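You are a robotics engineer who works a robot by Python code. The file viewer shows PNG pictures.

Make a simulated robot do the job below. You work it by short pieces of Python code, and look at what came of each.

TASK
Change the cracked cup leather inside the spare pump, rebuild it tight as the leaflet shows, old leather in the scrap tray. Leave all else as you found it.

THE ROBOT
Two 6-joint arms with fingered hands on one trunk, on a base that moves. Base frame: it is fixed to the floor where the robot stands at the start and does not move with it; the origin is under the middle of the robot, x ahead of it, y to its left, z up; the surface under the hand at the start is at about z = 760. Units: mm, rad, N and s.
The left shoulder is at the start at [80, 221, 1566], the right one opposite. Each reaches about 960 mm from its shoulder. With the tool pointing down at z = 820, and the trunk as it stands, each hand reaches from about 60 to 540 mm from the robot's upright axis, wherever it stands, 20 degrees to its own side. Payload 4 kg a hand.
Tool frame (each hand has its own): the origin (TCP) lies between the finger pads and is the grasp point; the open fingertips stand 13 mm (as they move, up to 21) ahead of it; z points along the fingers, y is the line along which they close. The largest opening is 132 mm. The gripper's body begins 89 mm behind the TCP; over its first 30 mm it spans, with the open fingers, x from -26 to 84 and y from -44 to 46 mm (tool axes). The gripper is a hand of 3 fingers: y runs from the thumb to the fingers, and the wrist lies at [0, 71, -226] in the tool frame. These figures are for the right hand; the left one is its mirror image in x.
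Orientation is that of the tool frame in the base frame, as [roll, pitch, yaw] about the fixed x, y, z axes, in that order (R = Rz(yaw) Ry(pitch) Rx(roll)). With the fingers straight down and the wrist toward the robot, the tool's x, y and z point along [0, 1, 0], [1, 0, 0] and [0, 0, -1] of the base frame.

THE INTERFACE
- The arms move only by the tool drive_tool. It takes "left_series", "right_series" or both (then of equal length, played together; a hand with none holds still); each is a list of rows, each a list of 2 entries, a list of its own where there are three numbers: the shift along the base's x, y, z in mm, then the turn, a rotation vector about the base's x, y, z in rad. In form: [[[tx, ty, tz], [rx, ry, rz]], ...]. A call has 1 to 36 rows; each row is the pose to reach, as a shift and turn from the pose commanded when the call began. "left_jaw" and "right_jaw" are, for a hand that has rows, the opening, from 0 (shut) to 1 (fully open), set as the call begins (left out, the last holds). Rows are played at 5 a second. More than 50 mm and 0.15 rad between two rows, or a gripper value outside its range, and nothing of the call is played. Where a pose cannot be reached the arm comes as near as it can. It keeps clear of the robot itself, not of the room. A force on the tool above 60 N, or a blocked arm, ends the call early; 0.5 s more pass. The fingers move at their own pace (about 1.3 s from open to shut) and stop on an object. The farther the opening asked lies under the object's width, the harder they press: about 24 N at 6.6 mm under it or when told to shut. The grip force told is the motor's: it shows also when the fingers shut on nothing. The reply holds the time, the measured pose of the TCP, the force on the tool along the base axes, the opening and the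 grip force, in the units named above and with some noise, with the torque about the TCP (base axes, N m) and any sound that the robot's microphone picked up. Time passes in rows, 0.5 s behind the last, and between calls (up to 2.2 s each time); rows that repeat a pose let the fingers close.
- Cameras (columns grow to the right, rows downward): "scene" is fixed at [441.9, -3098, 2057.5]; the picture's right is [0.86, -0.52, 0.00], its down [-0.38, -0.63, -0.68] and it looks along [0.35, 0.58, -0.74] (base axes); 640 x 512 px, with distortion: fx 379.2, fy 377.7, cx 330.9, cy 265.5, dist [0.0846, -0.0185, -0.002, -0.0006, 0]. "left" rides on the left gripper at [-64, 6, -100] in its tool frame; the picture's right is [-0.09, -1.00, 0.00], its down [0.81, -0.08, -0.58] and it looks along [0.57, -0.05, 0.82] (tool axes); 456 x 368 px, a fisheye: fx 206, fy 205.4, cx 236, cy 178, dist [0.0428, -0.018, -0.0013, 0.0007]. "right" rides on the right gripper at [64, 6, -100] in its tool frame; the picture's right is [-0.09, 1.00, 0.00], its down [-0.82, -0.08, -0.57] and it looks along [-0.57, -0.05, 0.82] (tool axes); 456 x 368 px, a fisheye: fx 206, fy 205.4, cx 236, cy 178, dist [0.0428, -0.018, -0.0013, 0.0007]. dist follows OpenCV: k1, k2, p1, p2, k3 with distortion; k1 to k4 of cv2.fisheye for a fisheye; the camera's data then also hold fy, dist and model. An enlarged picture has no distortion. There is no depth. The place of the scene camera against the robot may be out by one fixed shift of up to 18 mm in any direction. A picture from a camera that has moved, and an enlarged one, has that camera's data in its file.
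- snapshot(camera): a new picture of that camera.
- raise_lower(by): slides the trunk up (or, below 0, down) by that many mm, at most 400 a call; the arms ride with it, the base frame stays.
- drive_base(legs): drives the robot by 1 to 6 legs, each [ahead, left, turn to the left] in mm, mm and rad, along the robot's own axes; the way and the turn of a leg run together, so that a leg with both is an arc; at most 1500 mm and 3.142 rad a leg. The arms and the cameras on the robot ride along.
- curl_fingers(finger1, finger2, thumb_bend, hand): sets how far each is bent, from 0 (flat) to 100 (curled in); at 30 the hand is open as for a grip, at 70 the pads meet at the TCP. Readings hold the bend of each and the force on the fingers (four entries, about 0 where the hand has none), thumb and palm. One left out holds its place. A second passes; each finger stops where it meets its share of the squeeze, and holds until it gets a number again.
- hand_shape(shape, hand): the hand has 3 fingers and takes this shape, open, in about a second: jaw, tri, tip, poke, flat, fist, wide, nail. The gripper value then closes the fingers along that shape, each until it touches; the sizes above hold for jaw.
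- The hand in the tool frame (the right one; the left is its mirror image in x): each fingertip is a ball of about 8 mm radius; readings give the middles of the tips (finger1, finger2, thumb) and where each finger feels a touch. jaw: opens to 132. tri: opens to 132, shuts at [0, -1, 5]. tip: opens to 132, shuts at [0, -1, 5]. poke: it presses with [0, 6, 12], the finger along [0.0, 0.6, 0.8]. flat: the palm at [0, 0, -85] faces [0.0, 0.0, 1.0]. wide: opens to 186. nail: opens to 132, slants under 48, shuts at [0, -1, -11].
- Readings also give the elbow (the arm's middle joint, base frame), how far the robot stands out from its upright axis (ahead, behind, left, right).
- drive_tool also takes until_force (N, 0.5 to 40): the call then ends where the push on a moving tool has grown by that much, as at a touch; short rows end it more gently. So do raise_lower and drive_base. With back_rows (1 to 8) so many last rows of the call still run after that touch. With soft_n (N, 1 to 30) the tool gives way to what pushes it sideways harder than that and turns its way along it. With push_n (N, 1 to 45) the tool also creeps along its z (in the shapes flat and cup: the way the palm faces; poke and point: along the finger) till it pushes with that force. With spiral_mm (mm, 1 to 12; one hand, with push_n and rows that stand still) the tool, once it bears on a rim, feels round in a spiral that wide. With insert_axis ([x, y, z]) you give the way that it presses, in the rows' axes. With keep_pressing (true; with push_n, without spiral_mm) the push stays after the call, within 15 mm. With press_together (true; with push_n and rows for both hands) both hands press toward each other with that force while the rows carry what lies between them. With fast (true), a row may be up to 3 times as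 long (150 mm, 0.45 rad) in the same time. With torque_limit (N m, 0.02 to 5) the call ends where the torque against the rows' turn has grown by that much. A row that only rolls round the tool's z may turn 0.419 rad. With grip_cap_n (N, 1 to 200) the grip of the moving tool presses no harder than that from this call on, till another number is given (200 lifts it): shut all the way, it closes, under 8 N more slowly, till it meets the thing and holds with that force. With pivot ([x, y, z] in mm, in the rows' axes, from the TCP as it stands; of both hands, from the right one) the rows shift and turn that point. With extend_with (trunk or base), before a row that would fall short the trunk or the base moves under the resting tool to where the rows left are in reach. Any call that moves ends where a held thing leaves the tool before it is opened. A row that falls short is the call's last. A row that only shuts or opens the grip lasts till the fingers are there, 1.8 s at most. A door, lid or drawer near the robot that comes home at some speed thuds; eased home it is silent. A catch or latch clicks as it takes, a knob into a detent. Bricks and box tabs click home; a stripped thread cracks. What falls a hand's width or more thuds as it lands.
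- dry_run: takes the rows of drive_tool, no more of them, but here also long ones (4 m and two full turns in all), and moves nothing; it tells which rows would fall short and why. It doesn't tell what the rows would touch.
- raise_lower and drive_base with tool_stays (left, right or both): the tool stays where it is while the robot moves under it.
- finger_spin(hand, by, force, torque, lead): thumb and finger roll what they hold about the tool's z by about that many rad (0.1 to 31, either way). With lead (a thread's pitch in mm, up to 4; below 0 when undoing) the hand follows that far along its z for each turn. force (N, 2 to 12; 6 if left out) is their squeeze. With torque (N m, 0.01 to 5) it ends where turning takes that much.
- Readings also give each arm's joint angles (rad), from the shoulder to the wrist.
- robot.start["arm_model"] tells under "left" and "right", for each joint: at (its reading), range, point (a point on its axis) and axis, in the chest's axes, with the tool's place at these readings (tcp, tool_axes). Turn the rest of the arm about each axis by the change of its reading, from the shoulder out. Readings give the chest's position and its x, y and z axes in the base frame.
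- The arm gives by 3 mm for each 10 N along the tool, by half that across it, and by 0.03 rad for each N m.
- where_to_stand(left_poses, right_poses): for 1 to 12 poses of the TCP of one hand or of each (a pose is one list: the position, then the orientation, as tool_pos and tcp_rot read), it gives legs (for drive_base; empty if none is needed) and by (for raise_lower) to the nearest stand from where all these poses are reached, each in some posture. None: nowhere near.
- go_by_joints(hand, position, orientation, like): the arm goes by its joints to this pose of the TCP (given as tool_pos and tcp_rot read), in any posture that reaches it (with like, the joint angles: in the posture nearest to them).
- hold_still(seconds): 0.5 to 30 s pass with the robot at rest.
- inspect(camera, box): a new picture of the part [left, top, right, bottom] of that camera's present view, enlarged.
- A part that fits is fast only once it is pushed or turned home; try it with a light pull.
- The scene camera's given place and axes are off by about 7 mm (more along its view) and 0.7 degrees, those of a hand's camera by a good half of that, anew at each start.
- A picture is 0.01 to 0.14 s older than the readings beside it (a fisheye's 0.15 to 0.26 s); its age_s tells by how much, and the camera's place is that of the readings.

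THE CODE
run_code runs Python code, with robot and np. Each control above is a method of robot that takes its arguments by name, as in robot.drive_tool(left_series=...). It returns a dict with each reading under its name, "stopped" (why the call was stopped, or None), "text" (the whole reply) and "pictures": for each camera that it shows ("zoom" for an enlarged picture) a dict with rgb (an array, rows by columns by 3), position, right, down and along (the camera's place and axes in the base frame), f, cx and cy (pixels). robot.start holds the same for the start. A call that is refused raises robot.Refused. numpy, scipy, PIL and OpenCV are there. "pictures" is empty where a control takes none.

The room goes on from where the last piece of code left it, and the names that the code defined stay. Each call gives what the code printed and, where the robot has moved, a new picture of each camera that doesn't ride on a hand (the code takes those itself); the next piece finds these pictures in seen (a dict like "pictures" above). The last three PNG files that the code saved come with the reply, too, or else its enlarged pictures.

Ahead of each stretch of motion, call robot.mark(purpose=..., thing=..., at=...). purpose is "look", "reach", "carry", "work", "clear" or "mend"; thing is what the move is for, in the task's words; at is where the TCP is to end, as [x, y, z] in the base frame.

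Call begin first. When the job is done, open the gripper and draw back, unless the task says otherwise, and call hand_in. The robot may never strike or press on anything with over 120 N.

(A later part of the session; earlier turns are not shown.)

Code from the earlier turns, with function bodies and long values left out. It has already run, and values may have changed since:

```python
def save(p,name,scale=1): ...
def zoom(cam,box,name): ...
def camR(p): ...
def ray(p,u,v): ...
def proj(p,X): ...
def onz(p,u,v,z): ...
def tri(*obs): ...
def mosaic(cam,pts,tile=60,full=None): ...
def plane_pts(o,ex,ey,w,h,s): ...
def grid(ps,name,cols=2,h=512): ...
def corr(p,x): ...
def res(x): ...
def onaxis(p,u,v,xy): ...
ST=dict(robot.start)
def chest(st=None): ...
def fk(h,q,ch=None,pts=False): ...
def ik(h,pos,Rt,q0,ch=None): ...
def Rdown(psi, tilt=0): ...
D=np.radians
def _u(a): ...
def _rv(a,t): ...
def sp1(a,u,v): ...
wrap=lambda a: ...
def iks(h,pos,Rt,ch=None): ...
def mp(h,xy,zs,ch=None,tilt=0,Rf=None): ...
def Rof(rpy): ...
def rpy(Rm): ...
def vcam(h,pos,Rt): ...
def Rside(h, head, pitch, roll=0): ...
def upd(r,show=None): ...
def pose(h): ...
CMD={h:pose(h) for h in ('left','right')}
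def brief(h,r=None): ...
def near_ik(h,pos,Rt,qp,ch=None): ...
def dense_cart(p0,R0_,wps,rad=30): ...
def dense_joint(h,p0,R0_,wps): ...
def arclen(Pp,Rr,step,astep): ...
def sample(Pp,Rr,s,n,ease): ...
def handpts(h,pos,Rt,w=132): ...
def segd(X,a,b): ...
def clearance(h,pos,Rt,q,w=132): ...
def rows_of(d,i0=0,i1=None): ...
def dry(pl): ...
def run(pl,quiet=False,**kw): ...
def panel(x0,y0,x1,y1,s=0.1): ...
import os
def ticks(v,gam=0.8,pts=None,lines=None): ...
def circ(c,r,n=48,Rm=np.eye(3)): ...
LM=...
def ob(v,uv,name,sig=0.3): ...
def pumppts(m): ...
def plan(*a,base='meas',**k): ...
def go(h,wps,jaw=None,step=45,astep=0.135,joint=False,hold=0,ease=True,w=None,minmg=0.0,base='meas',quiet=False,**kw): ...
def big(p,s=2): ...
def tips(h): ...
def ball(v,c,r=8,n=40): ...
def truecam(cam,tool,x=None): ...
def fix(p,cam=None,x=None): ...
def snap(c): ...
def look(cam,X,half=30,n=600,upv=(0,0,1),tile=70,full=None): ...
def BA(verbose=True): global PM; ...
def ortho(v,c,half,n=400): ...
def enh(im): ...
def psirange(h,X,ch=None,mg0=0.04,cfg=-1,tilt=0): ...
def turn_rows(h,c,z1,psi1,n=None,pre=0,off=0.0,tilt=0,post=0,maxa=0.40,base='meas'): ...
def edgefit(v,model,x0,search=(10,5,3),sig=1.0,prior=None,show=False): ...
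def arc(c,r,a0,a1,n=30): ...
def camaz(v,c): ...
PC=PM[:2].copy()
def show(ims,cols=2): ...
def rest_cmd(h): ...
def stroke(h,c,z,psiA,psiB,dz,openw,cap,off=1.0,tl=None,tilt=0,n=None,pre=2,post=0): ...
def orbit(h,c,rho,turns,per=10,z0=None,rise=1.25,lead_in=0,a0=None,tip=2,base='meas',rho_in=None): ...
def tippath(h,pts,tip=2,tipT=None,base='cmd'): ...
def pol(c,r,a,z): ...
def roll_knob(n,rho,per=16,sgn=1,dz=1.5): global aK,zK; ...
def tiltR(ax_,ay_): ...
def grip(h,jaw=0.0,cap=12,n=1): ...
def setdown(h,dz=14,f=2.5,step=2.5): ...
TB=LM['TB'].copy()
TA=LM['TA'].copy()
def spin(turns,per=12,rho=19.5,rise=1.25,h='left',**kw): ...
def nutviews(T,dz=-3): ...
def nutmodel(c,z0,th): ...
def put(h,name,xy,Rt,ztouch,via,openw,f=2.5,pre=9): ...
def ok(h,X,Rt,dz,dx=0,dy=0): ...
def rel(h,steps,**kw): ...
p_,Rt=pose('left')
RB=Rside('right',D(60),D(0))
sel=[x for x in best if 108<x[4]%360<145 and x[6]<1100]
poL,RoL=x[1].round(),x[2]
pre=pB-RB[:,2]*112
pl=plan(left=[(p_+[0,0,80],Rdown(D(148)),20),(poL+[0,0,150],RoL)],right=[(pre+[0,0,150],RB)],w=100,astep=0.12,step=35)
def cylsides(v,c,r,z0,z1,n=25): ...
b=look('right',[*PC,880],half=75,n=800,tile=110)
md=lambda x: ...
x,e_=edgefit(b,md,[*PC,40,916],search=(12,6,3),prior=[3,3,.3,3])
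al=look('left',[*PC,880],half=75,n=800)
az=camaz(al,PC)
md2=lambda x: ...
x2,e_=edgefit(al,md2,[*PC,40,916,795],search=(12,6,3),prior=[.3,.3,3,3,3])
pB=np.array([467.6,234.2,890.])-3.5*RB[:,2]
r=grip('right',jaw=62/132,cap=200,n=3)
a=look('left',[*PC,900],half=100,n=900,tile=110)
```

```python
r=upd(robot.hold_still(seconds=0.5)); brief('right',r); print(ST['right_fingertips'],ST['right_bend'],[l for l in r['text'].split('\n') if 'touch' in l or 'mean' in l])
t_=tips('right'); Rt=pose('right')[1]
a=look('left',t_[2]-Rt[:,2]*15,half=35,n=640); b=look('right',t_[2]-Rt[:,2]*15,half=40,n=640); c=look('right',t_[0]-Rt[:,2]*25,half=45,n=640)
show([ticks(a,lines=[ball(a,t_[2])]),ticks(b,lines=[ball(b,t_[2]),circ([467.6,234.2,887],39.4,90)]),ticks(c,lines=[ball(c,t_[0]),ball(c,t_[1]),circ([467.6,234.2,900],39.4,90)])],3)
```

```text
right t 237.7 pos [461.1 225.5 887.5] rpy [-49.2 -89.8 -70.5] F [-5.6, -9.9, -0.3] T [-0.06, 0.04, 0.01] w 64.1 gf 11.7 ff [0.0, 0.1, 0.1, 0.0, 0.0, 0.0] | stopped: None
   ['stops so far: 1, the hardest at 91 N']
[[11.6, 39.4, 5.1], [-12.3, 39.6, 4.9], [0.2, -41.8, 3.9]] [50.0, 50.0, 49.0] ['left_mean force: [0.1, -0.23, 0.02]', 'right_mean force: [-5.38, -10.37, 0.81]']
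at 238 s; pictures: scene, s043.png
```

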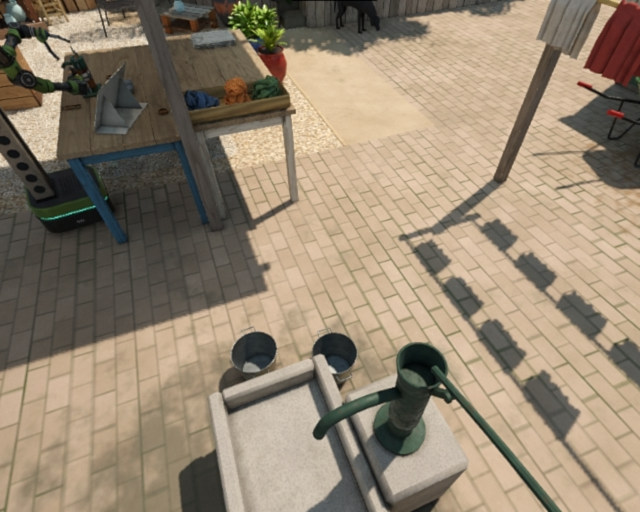

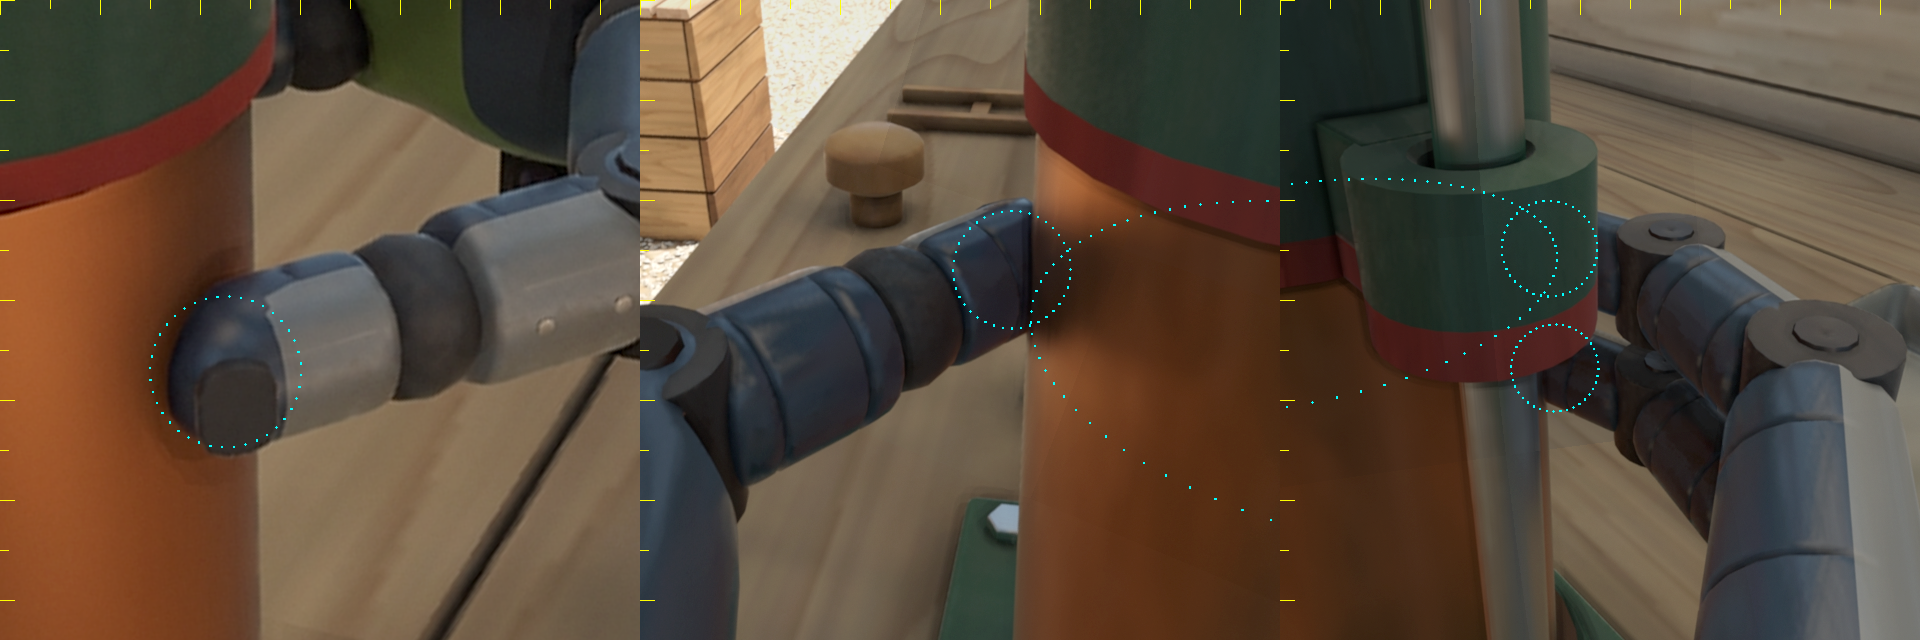

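```python
p_,Rt=pose('right')
b=look('right',[*PC,880],half=60,n=800,tile=130); az=camaz(b,PC)
md=lambda x:[cylsides(b,x,39.42,825,868)[0],cylsides(b,x,39.42,825,868)[1],arc([x[0],x[1],x[2]],41,az-D(60),az-D(5))]
x,e_=edgefit(b,md,[467.6,234.2,915],search=(25,12,6,3)); print('barrel from right cam',x,e_,'in tool',Rt.T@(np.array([x[0],x[1],p_[2]])-p_))
al=look('left',[*PC,880],half=75,n=800); az=camaz(al,PC)
md2=lambda x:cylsides(al,x,39.42,825,868)[:1]+[arc([x[0],x[1],x[2]],41,az-D(10),az+D(70)),arc([x[0],x[1],x[3]],39.42,az-D(10),az+D(70))]
x2,e_=edgefit(al,md2,[*PC,916,795],search=(12,6,3),prior=[1,1,3,3]); print('left cam',x2,e_)
sc=zoom('scene',[66,62,102,92],'x.png'); os.remove('x.png')
show([ticks(b,lines=md(x)),ticks(al,lines=md2(x2)),sc['rgb']],3)
```

```text
barrel from right cam [467.43 238.16 914.39] 0.4766819315675992 in tool [-0.04 -0.78 14.13]
left cam [467.05 236.85 915.34 794.84] 0.2442888240737054
scaled 0.8125
at 238 s; pictures: s044.png
```

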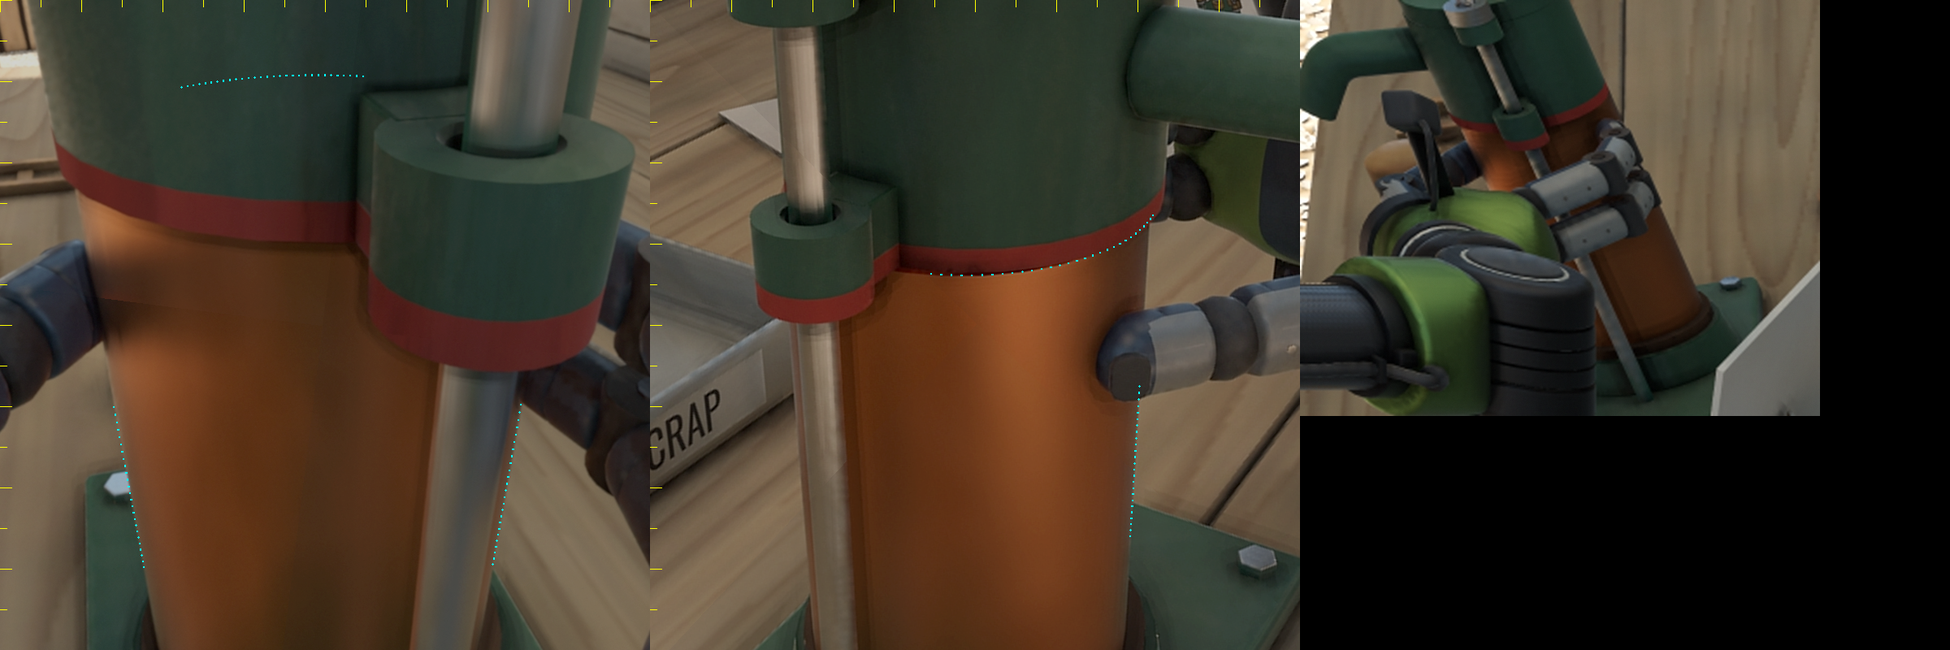

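```python
robot.mark(purpose='mend',thing='grip on the pump barrel',at=[470,242,889])
r=rel('right',[(0,0,0)]*2,right_jaw=96/132,grip_cap_n=200)
pB=np.array([467.3,236.0,889.5])+7*RB[:,2]
r=go('right',[(pB,RB)],step=8,hold=1,until_force=12)
r=grip('right',jaw=71/132,cap=200,n=3); print([l for l in r['text'].split('\n') if 'touch' in l or 'mean' in l])
def barrelfit(show_=True):
    p_,Rt=pose('right'); c=p_
    b=look('right',[c[0],c[1],c[2]-15],half=60,n=800,tile=130)
    md=lambda x:cylsides(b,x,39.42,p_[2]-60,p_[2]-22)
    x,e_=edgefit(b,md,(p_-Rt[:,2]*7)[:2],search=(40,20,8,3)); print('barrel',x,e_,'in tool',Rt.T@(np.array([x[0],x[1],p_[2]])-p_)); return ticks(b,lines=md(x))
im=barrelfit(); a=look('left',[*PC,890],half=75,n=800)
show([im,ticks(a,lines=[ball(a,tips('right')[2])])])
```

```text
right t 239.7 pos [452.7 213.3 885.5] rpy [-112.2  -89.8   -7.7] F [-4.7, -8.4, 1.0] T [-0.06, 0.0, 0.01] w 60.1 gf 0.0 ff [0.1, 0.1, 0.1, 0.0, 0.1, 0.0] | stopped: stopped in row 1 (right hand): the force on the tool passed its limit at 76 N (the readings are from after the stop); the commanded pose is now the measured one
   ["right joints allow a turn about the tool's z of: [1.396, -4.014]", 'stops so far: 2, the hardest at 91 N', 'stopped in row 1 (right hand): the force on the tool passed its limit at 76 N (the readings are from after the stop); the commanded pose is now the measured one']
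   ['right_mean force: [-11.1, -23.68, 3.63]']
right rows 7 min margin 0.80@0 max dq 0.03 q [-0.6   0.21  0.    0.95  1.75 -1.18 -0.44] {'pump': -14, 'rod': 45, 'rodA': -1, 'rodB': 26, 'spout': 24}
right t 240.4 pos [451.  210.3 883.9] rpy [-112.2  -89.8   -7.7] F [-5.0, -7.3, -0.6] T [0.07, -0.06, -0.06] w 53.5 gf 5.2 ff [0.0, 0.0, 0.1, 0.0, 0.1, 0.0] | stopped: stopped in row 1 (right hand): the force on the tool changed by as much as was asked; the commanded pose now lies on the row's line, as far along as the tool got
   ["right joints allow a turn about the tool's z of: [1.396, -4.014]", 'stops so far: 2, the hardest at 91 N', "stopped in row 1 (right hand): the force on the tool changed by as much as was asked; the commanded pose now lies on the row's line, as far along as the tool got"]
right t 242.7 pos [450.1 207.8 883.4] rpy [-112.2  -89.8   -7.7] F [0.0, 0.3, 0.1] T [-0.02, 0.01, -0.01] w 70.9 gf 0.1 ff [0.0, 0.0, 0.0, 0.1, 0.1, 0.0] | stopped: None
   ["right joints allow a turn about the tool's z of: [1.396, -4.014]", 'stops so far: 2, the hardest at 91 N']
   tips [[11.5, 44.1, 4.9], [-12.0, 43.2, 4.4], [0.7, -45.2, 3.7]]
['left_mean force: [-0.02, 0.17, 0.23]', 'right_mean force: [-1.24, -2.52, -0.02]']
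barrel [450.49 206.9 ] 1.5290610232906876 in tool [ 0.    0.79 -0.58]
at 243 s; hardest force stop 76 N; pictures: scene, s045.png
```

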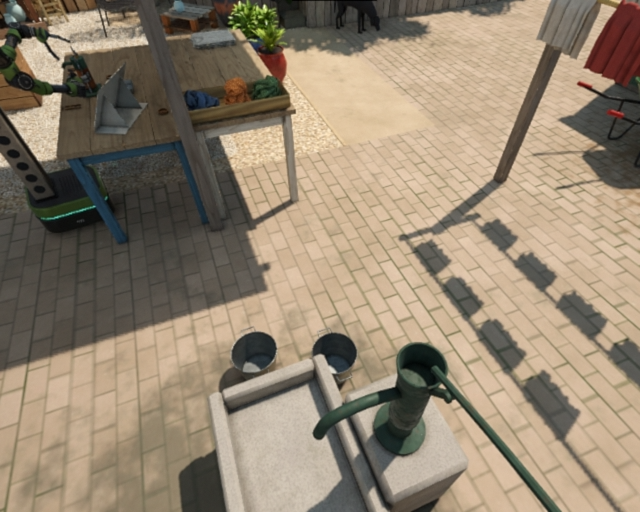

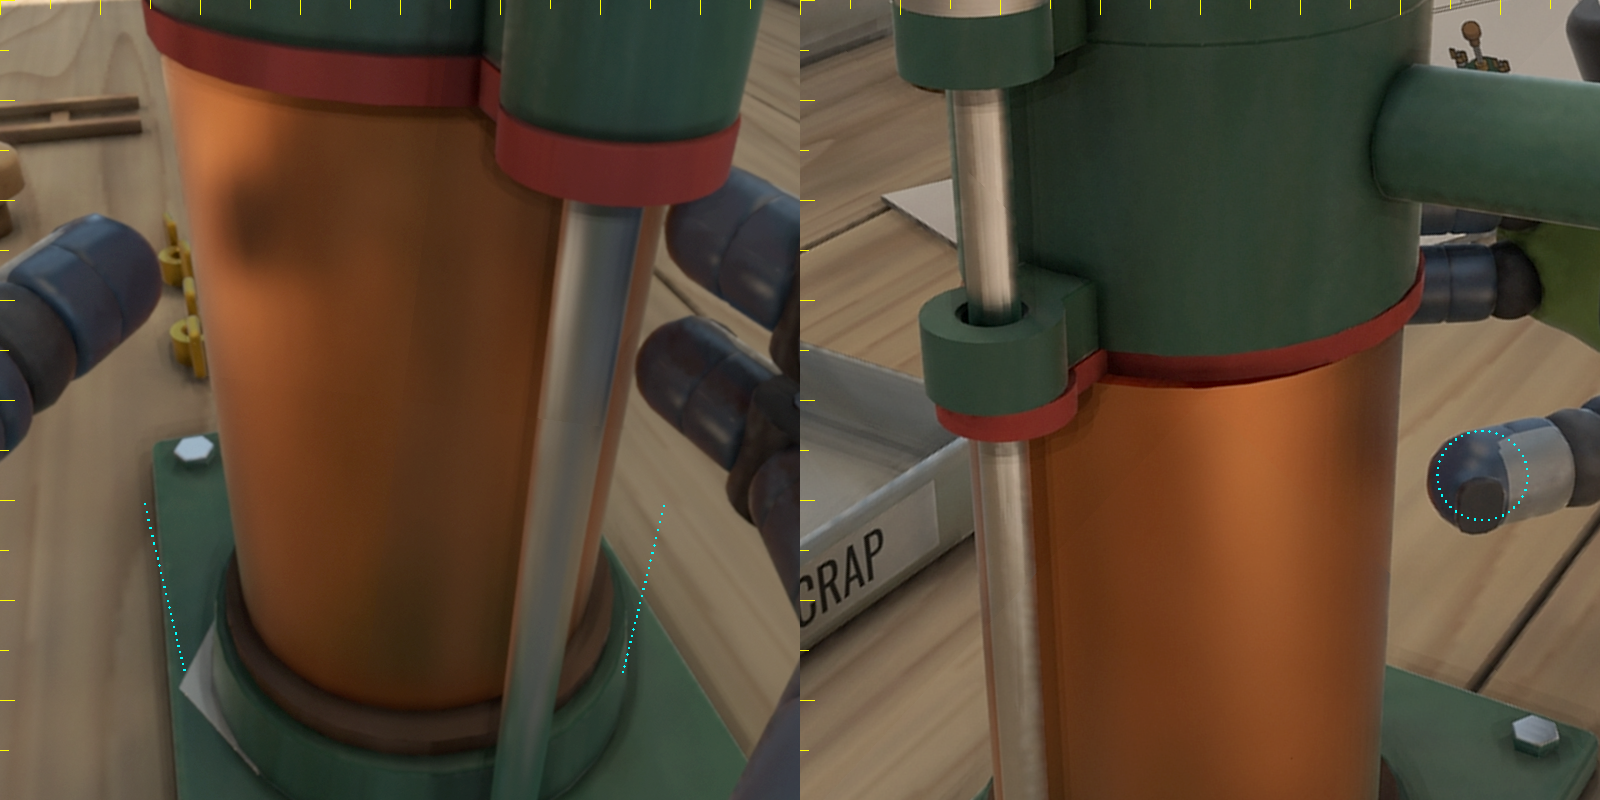

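```python
for h in CMD: CMD[h]=pose(h)
b=look('right',[*PC,860],half=80,n=900,tile=130); al=look('left',[*PC,860],half=85,n=900,tile=130)
def sidefit(v,z0,z1,which=(0,1),x0=None,r=39.42):
    # lateral offset of the silhouette(s) between z0 and z1 -> a line constraint
    az=camaz(v,PC); lat=np.array([-np.sin(az),np.cos(az)]); c0=np.array(x0 if x0 is not None else PC+[0,3])
    x,e_=edgefit(v,lambda x:[cylsides(v,c0+lat*x[0],r,z0,z1)[k] for k in which],[0],search=(25,12,6,3)); return lat,lat@c0+x[0],e_
out={}
for nm,(z0,z1) in dict(low=(805,830),high=(895,912)).items():
    l1,d1,e1=sidefit(b,z0,z1,which=(1,)); l2,d2,e2=sidefit(al,z0,z1,which=(0,))
    out[nm]=np.linalg.solve([l1,l2],[d1,d2]); print(nm,out[nm],e1,e2)
show([ticks(v,lines=cylsides(v,out['low'],39.42,800,850)+cylsides(v,out['high'],39.42,870,915)+[circ([*out['low'],795.5],39.42,90),circ([*out['high'],915.3],39.42,90)],pts=[LM['B2'],LM['B1'],LM['B3'],LM['B4']]) for v in (b,al)])
```

```text
low [468.15 237.39] 0.2668809472331337 0.2522122998872037
high [468.5  236.99] 0.4895072250414452 0.1473391131932751
at 243 s; pictures: s046.png
```

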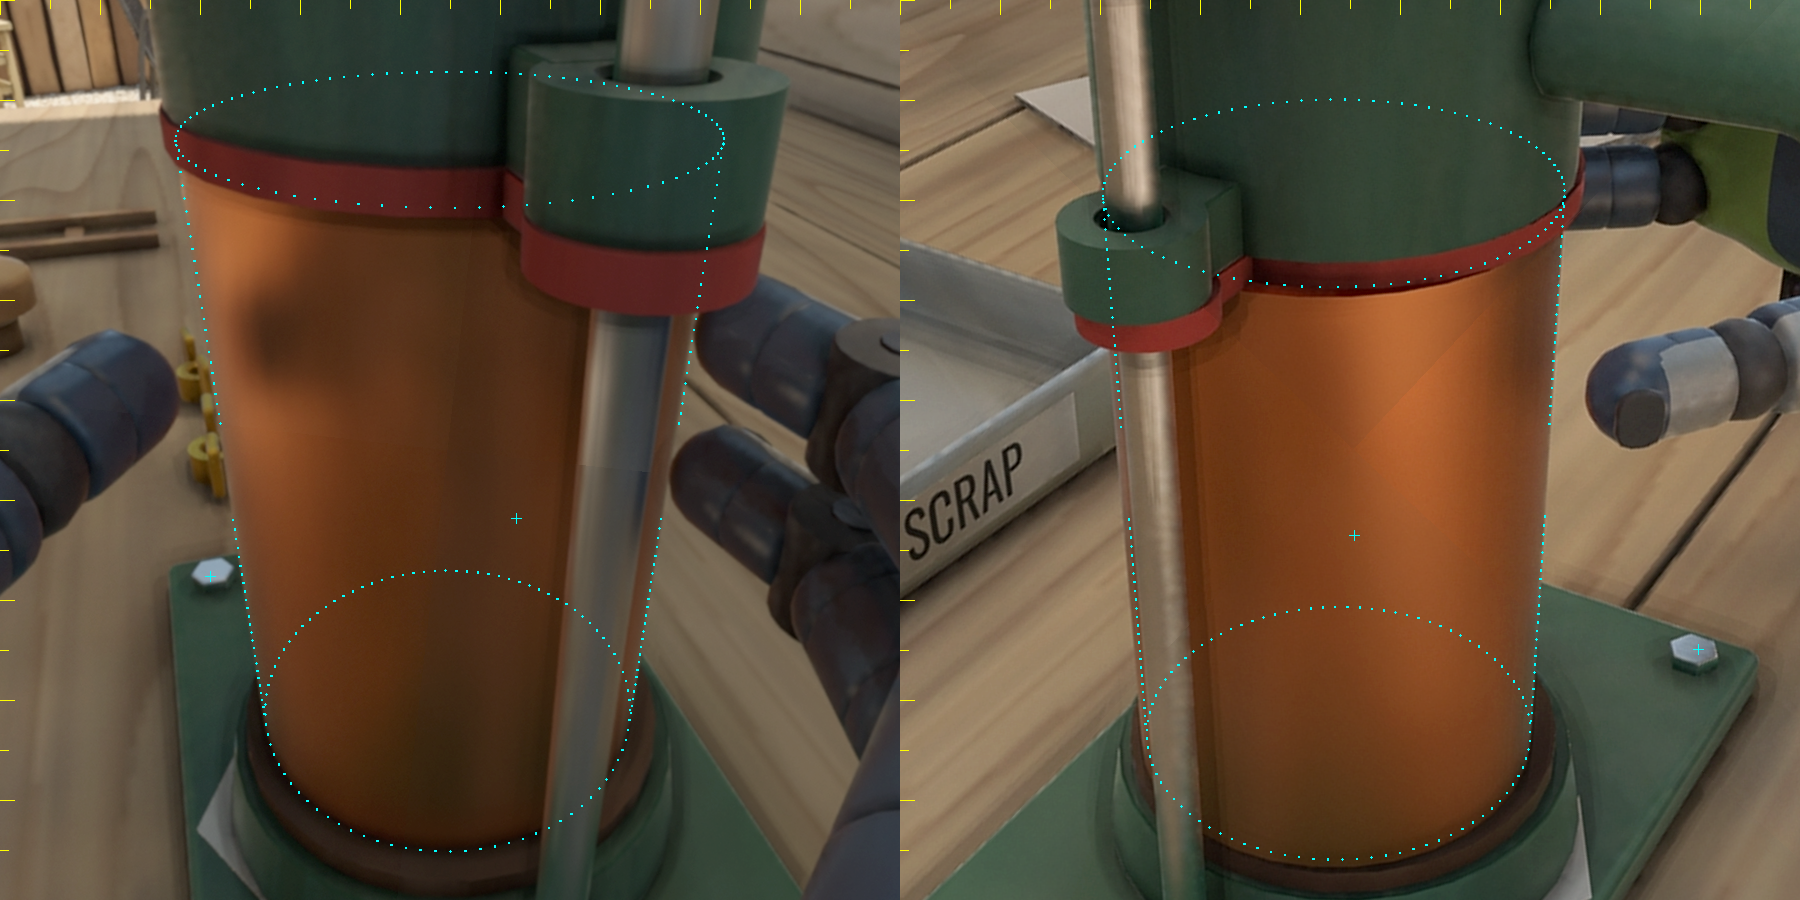

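```python
RB=Rside('right',D(55),0); cb=np.array([468.3,237.2,890.]); pB=cb+17*RB[:,2]
robot.mark(purpose='reach',thing='pump barrel, deeper grip',at=list(pB))
r=rel('right',[(-1,-2,1),(-2,-3,3),(-2,-3,4)],right_jaw=112/132,grip_cap_n=200)
assert ST['right_grip_width']>95
r=go('right',[(cb-22*RB[:,2],RB,8),(pB,RB)],step=6,hold=1,until_force=6)
assert not r['stopped']
im=barrelfit(); a=look('left',[*PC,900],half=110,n=800)
show([big(snap('right')),ticks(a,lines=[ball(a,tips('right')[2])])])
```

```text
right t 243.6 pos [451.3 211.5 886.8] rpy [-90.1 -89.9 -30. ] F [0.8, -1.3, 0.0] T [-0.01, -0.01, -0.02] w 111.7 gf 0.0 ff [0.0, 0.0, 0.1, 0.0, 0.0, 0.1] | stopped: None
   ["right joints allow a turn about the tool's z of: [1.396, -4.014]", 'stops so far: 2, the hardest at 91 N']
right rows 11 min margin 0.84@0 max dq 0.07 q [-0.65  0.2   0.    0.96  1.81 -1.06 -0.47] {'pump': 9, 'rod': 54, 'rodA': -11, 'rodB': 29, 'spout': 21}
right t 246.4 pos [478.4 250.9 893. ] rpy [128.3 -89.7 106.6] F [-0.1, 0.1, 0.5] T [0.02, 0.02, -0.02] w 111.7 gf 0.0 ff [0.0, 0.0, 0.1, 0.0, 0.1, 0.1] | stopped: None
   ["right joints allow a turn about the tool's z of: [1.222, -4.189]", 'stops so far: 2, the hardest at 91 N']
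barrel [467.72 243.81] 0.42448237767985564 in tool [ -0.02  -4.66 -11.94]
at 246 s; pictures: scene, s047.png
```

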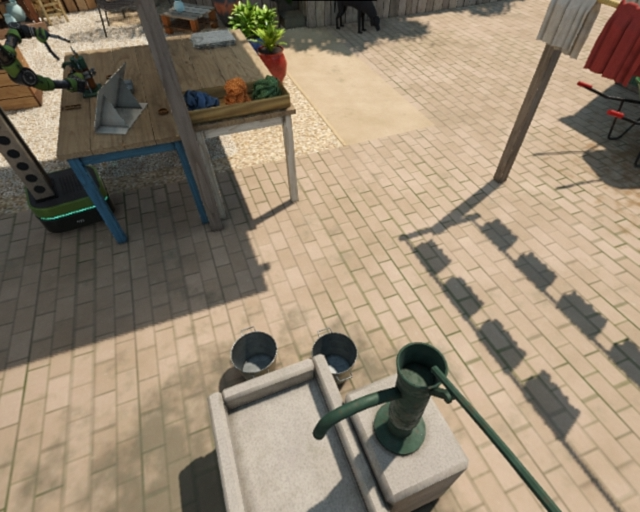

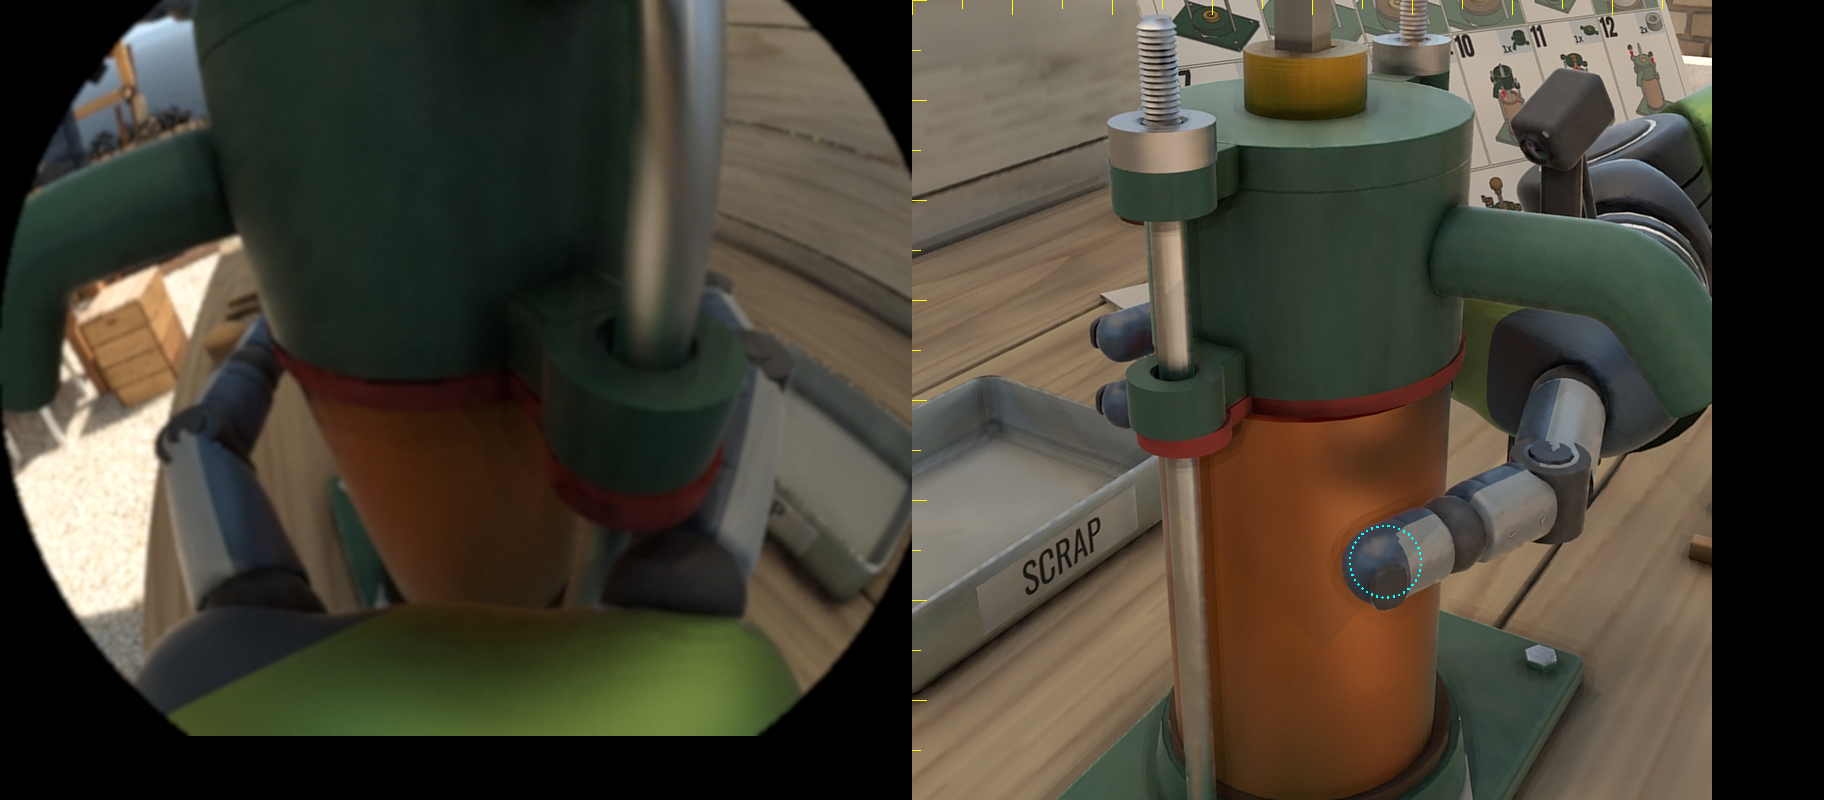

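```python
def touch(r,h):
    print('   tips',ST[h+'_fingertips'],[l for l in r['text'].split('\n') if l.startswith((h+'_touch',h+'_mean'))])
r=rel('right',[(0,0,-2),(0,0,-3.5)]+[(0,0,-3.5)]*7,right_jaw=55/132,grip_cap_n=8); touch(r,'right')
a=look('left',[*PC,890],half=70,n=800)
show([big(snap('right')),ticks(a,lines=[ball(a,tips('right')[2])])])
```

```text
right t 248.3 pos [479.8 252.4 888.6] rpy [121.6 -89.8 113.6] F [0.7, -3.0, 0.4] T [-0.04, 0.04, 0.18] w 59.1 gf 5.1 ff [2.5, 2.9, 0.0, 0.1, 1.7, 0.0] | stopped: None
   ["right joints allow a turn about the tool's z of: [1.222, -4.189]", 'stops so far: 2, the hardest at 91 N']
   ['right_mean force: [1.15, 0.87, 0.39]']
   tips [[12.0, 39.4, 4.8], [-12.3, 36.0, 4.8], [0.3, -38.4, 3.9]] ['right_mean force: [1.15, 0.87, 0.39]', 'right_touch: [[12.1, 27.6, -76.2], [-11.3, 28.1, -76.6], [0.1, -37.7, -7.6]]']
at 248 s; pictures: scene, s048.png
```

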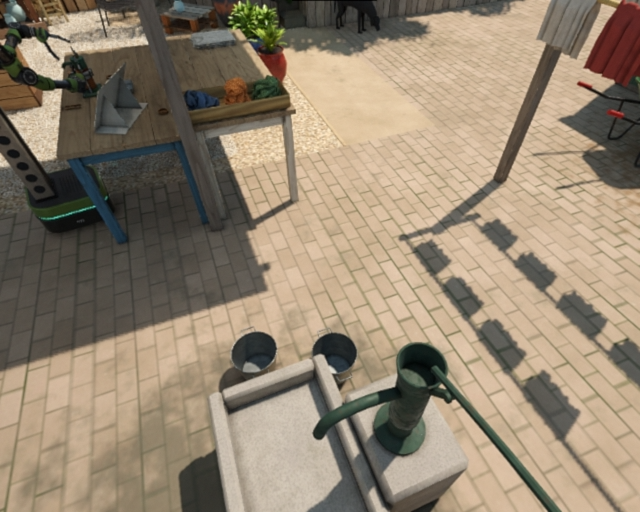

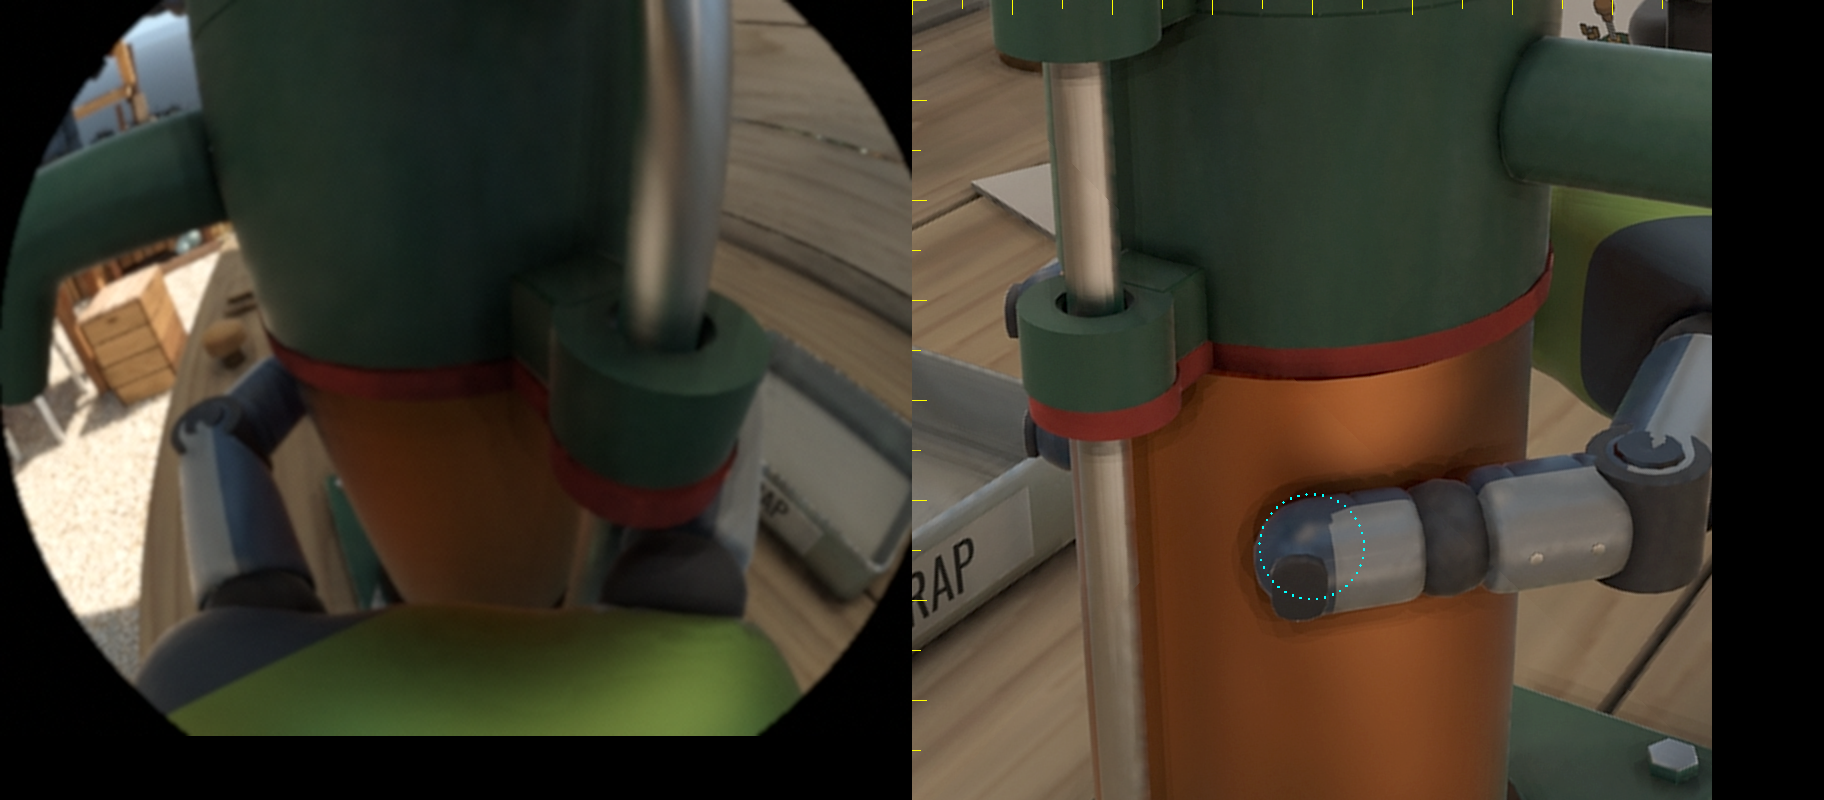

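```python
RB=Rside('right',D(62),0); cb=np.array([468.2,236.8,889.]); pB=cb+16*RB[:,2]
r=go('right',[(pB,RB)],jaw=76/132,astep=0.04,hold=1,grip_cap_n=200)
r=rel('right',[(0,0,0)]*6,right_jaw=50/132,grip_cap_n=12); touch(r,'right')
a=look('left',[*PC,890],half=70,n=800)
show([big(snap('right')),ticks(a,lines=[ball(a,tips('right')[2])])])
```

```text
right rows 6 min margin 0.78@4 max dq 0.04 q [-0.59  0.26  0.    0.88  1.74 -1.22 -0.46] {'pump': 1, 'rod': 52, 'rodA': -10, 'rodB': 15, 'spout': 24}
right t 249.6 pos [473.8 249.8 887.1] rpy [ -13.8  -90.  -104.6] F [0.0, 0.0, -0.4] T [-0.04, -0.02, 0.02] w 76.5 gf 0.1 ff [0.0, 0.0, 0.1, 0.1, 0.1, 0.0] | stopped: None
   ["right joints allow a turn about the tool's z of: [1.396, -4.014]", 'stops so far: 2, the hardest at 91 N']
right t 251.9 pos [475.3 255.9 889.3] rpy [  31.6  -89.8 -149.9] F [3.0, 13.2, 0.5] T [-0.05, 0.04, -0.36] w 54.8 gf 10.1 ff [2.3, 2.0, 0.0, 0.1, 0.0, 0.0] | stopped: None
   ["right joints allow a turn about the tool's z of: [1.396, -4.014]", 'stops so far: 2, the hardest at 91 N']
   ['right_mean force: [2.85, 8.22, 0.04]']
   tips [[12.1, 34.4, 4.8], [-11.9, 36.5, 5.7], [-0.1, -37.8, 4.0]] ['right_mean force: [2.85, 8.22, 0.04]', 'right_touch: [[11.1, 42.9, -26.9], [-11.9, 32.8, -1.5], -]']
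at 252 s; pictures: scene, s049.png
```

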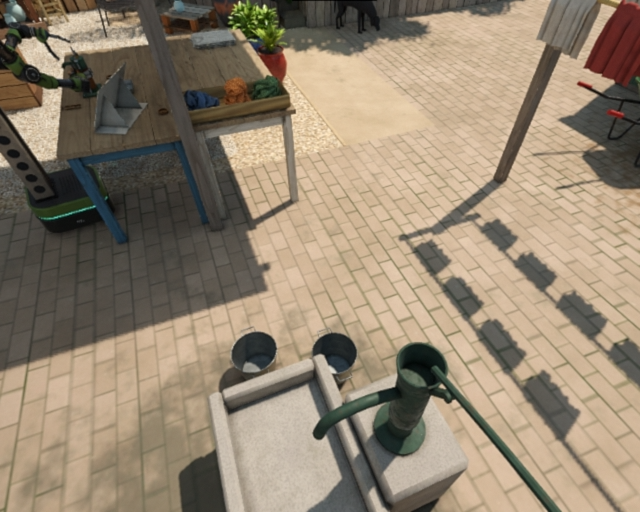

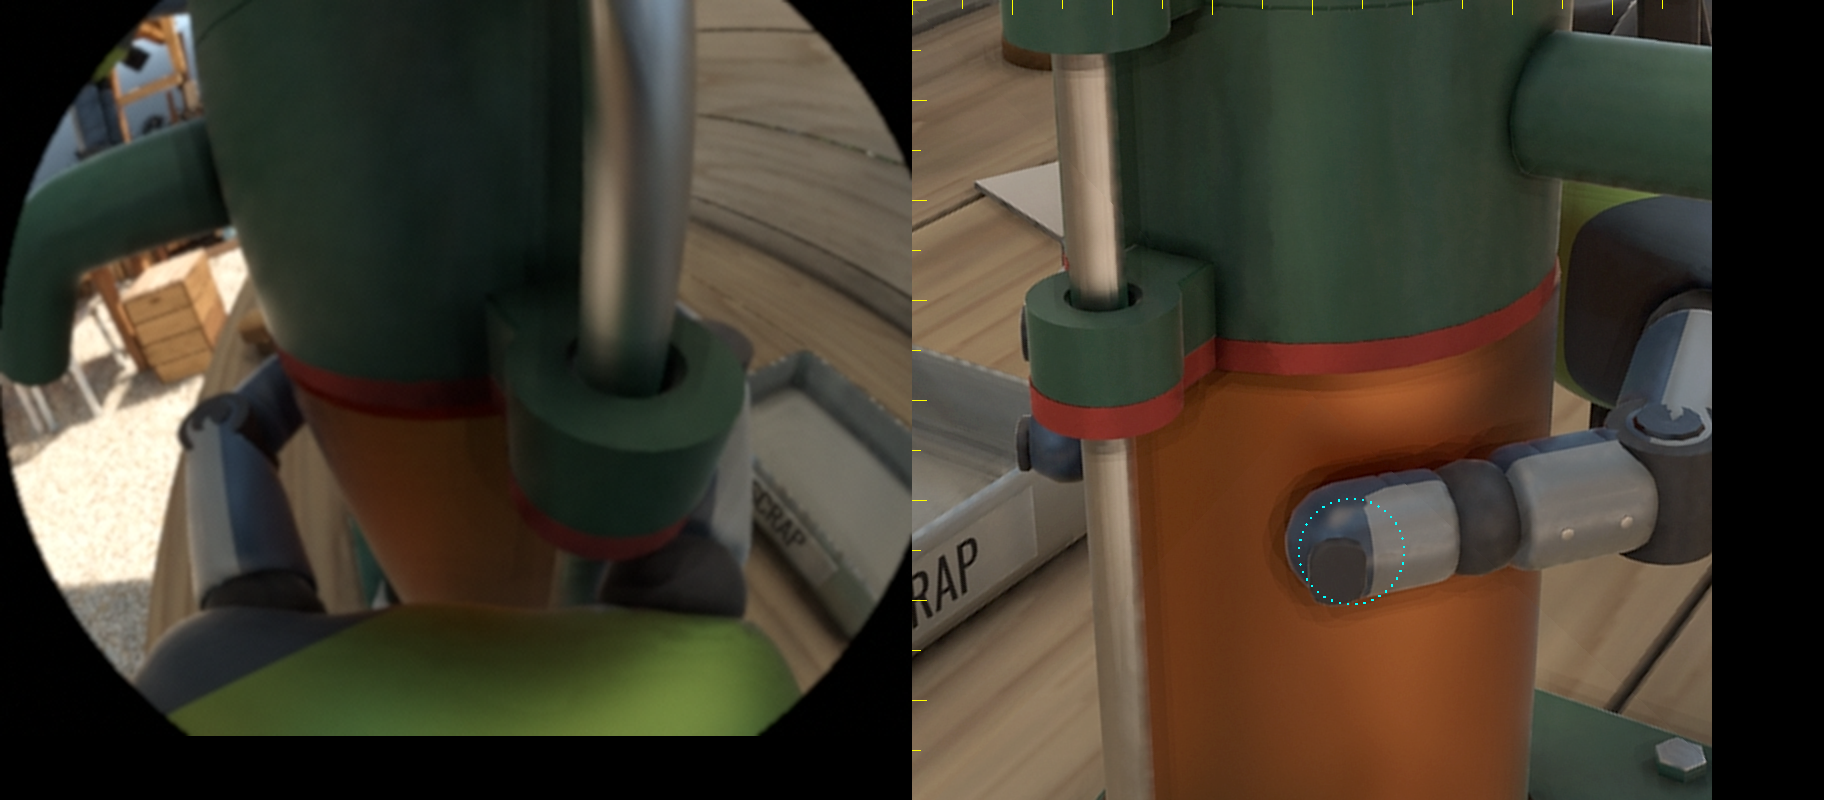

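```python
for i in range(2):
    r=upd(robot.hold_still(seconds=0.5)); brief('right'); touch(r,'right')
b=look('right',[*PC,860],half=60,n=900,tile=130); al=look('left',[*PC,860],half=85,n=900,tile=130)
def barrel2(b,al,zl=(805,830),x0=None):
    l1,d1,e1=sidefit(b,*zl,which=(1,),x0=x0); l2,d2,e2=sidefit(al,*zl,which=(0,),x0=x0); return np.linalg.solve([l1,l2],[d1,d2]),e1,e2
c1,e1,e2=barrel2(b,al,x0=PC-[0,1]); c2,e3,e4=barrel2(b,al,(845,868),x0=PC-[0,1]); p_,Rt=pose('right')
print(c1,c2,e1,e2,e3,e4,'in tool',Rt.T@(np.array([*c2,p_[2]])-p_))
show([ticks(v,lines=cylsides(v,c1,39.42,800,850)+cylsides(v,c2,39.42,850,915)+[circ([*c1,795.5],39.42,90),circ([*c2,915.3],39.42,90)],pts=[LM['B2'],LM['B1'],LM['B3'],LM['B4']]) for v in (b,al)])
```

```text
right t 252.4 pos [477.7 255.5 890. ] rpy [  -6.5  -89.8 -111.9] F [5.2, 11.8, 0.4] T [0.0, -0.01, 0.0] w 46.0 gf 4.2 ff [5.3, 5.3, 0.0, 0.1, 10.2, 0.1] | stopped: None
   tips [[12.4, 31.1, 5.5], [-12.3, 30.6, 4.9], [-0.2, -30.6, 3.0]] ['right_mean force: [5.09, 13.45, 0.63]', 'right_touch: [[11.9, 32.8, -0.4], [-12.4, 32.3, -0.6], [0.2, -33.2, -9.1]]']
right t 252.9 pos [476.  255.4 889.9] rpy [  16.5  -89.8 -134.7] F [2.6, 15.0, 0.1] T [0.04, -0.07, -0.2] w 52.1 gf 1.6 ff [2.6, 1.8, 0.0, 0.0, 0.0, 0.1] | stopped: None
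   tips [[12.2, 32.3, 6.2], [-12.3, 35.0, 6.8], [0.3, -36.7, 4.7]] ['right_mean force: [4.75, 11.93, 0.42]', 'right_touch: [[13.0, 34.7, 0.0], [-10.7, 42.8, -27.1], -]']
[464.56 232.46] [464.63 232.54] 0.19982735471645507 0.2167731730707143 0.001051154697032997 0.24591775280651723 in tool [  0.09   0.78 -25.52]
at 253 s; pictures: scene, s050.png
```

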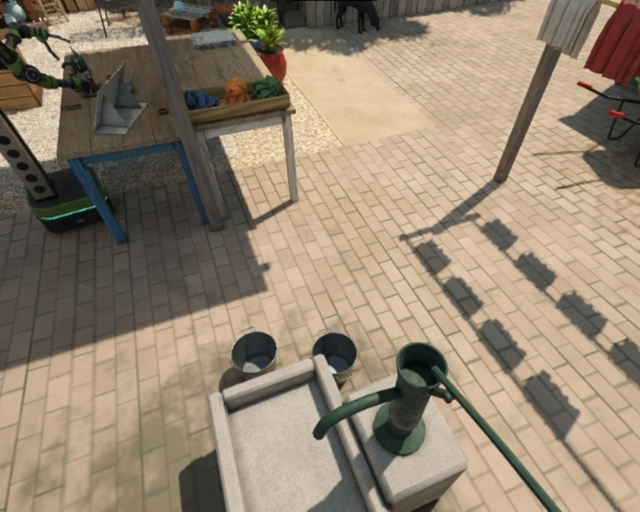

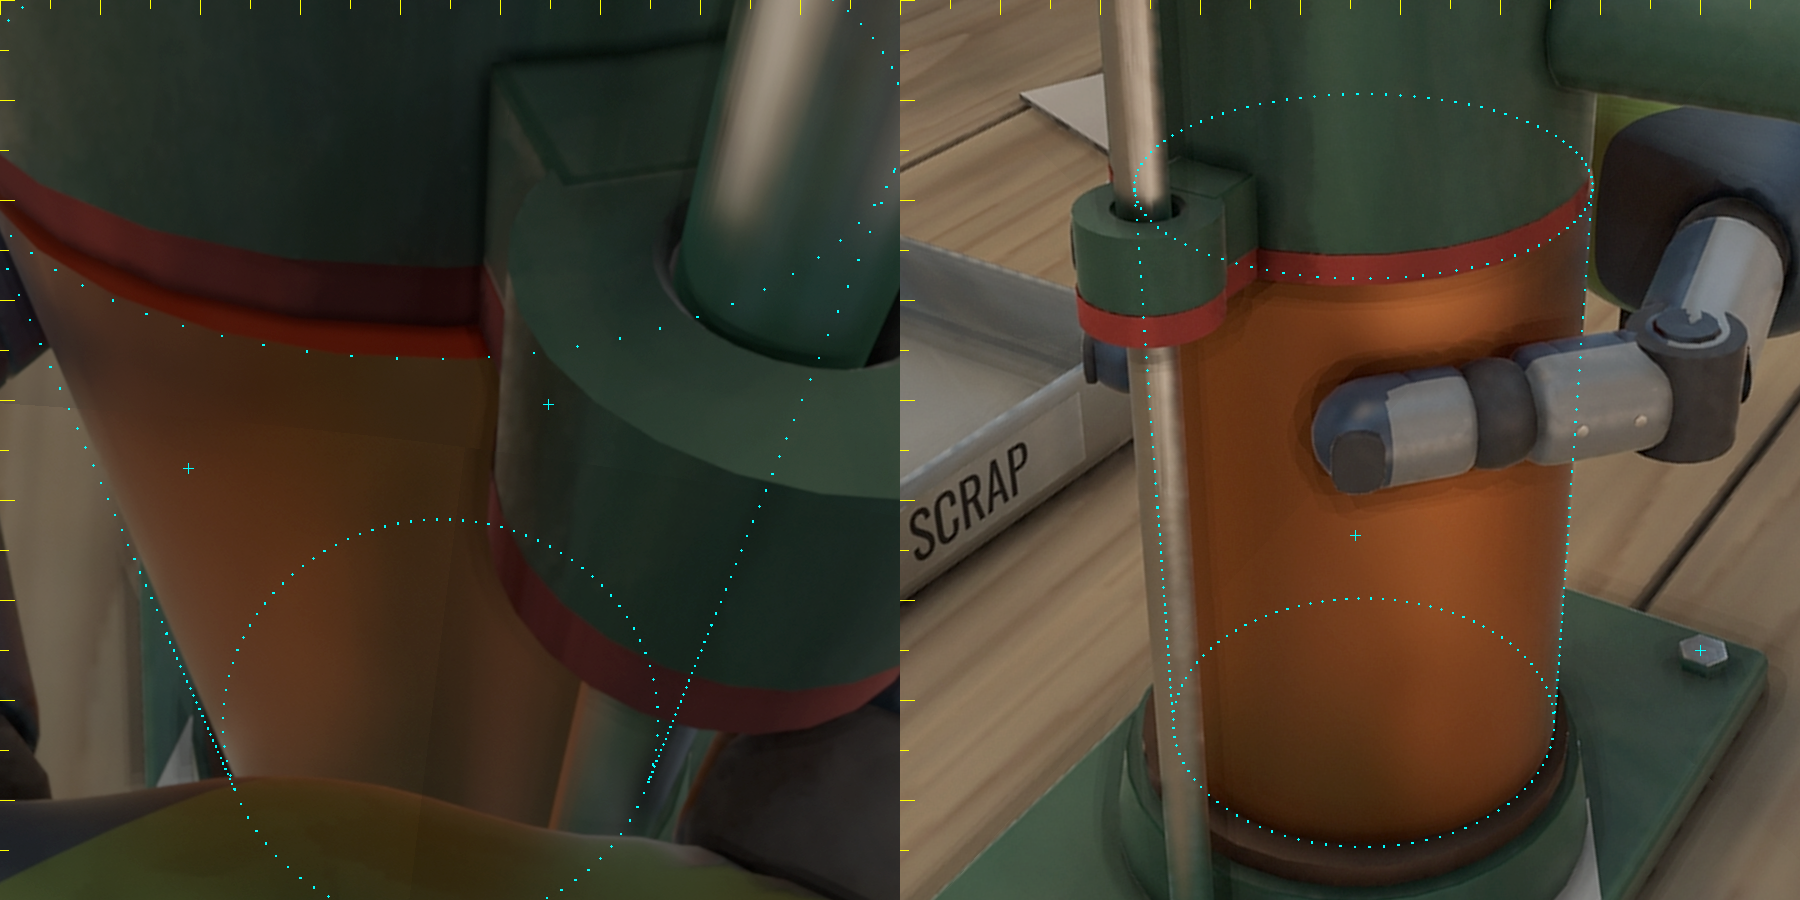

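```python
robot.mark(purpose='clear',thing='pump barrel',at=list(pose('right')[0]))
r=rel('right',[(0,0,0)]*4,right_jaw=112/132,grip_cap_n=200); touch(r,'right')
al=look('left',[*PC,900],half=130,n=900,tile=130)
show([big(snap('right')),ticks(al,lines=cylsides(al,PC,39.42,800,915),pts=[TA,TB])])
```

```text
right t 254.8 pos [475.9 254.9 890. ] rpy [-20.3 -90.  -97.9] F [0.7, -0.7, 0.9] T [-0.02, -0.02, 0.01] w 111.9 gf 0.0 ff [0.1, 0.0, 0.2, 0.1, 0.0, 0.0] | stopped: None
   ["right joints allow a turn about the tool's z of: [1.396, -4.014]", 'stops so far: 2, the hardest at 91 N']
   ['right_mean force: [0.69, 1.39, -0.33]']
   tips [[12.2, 64.2, 5.1], [-12.6, 62.8, 4.9], [-0.1, -65.5, 4.7]] ['right_mean force: [0.69, 1.39, -0.33]']
at 255 s; pictures: scene, s051.png
```

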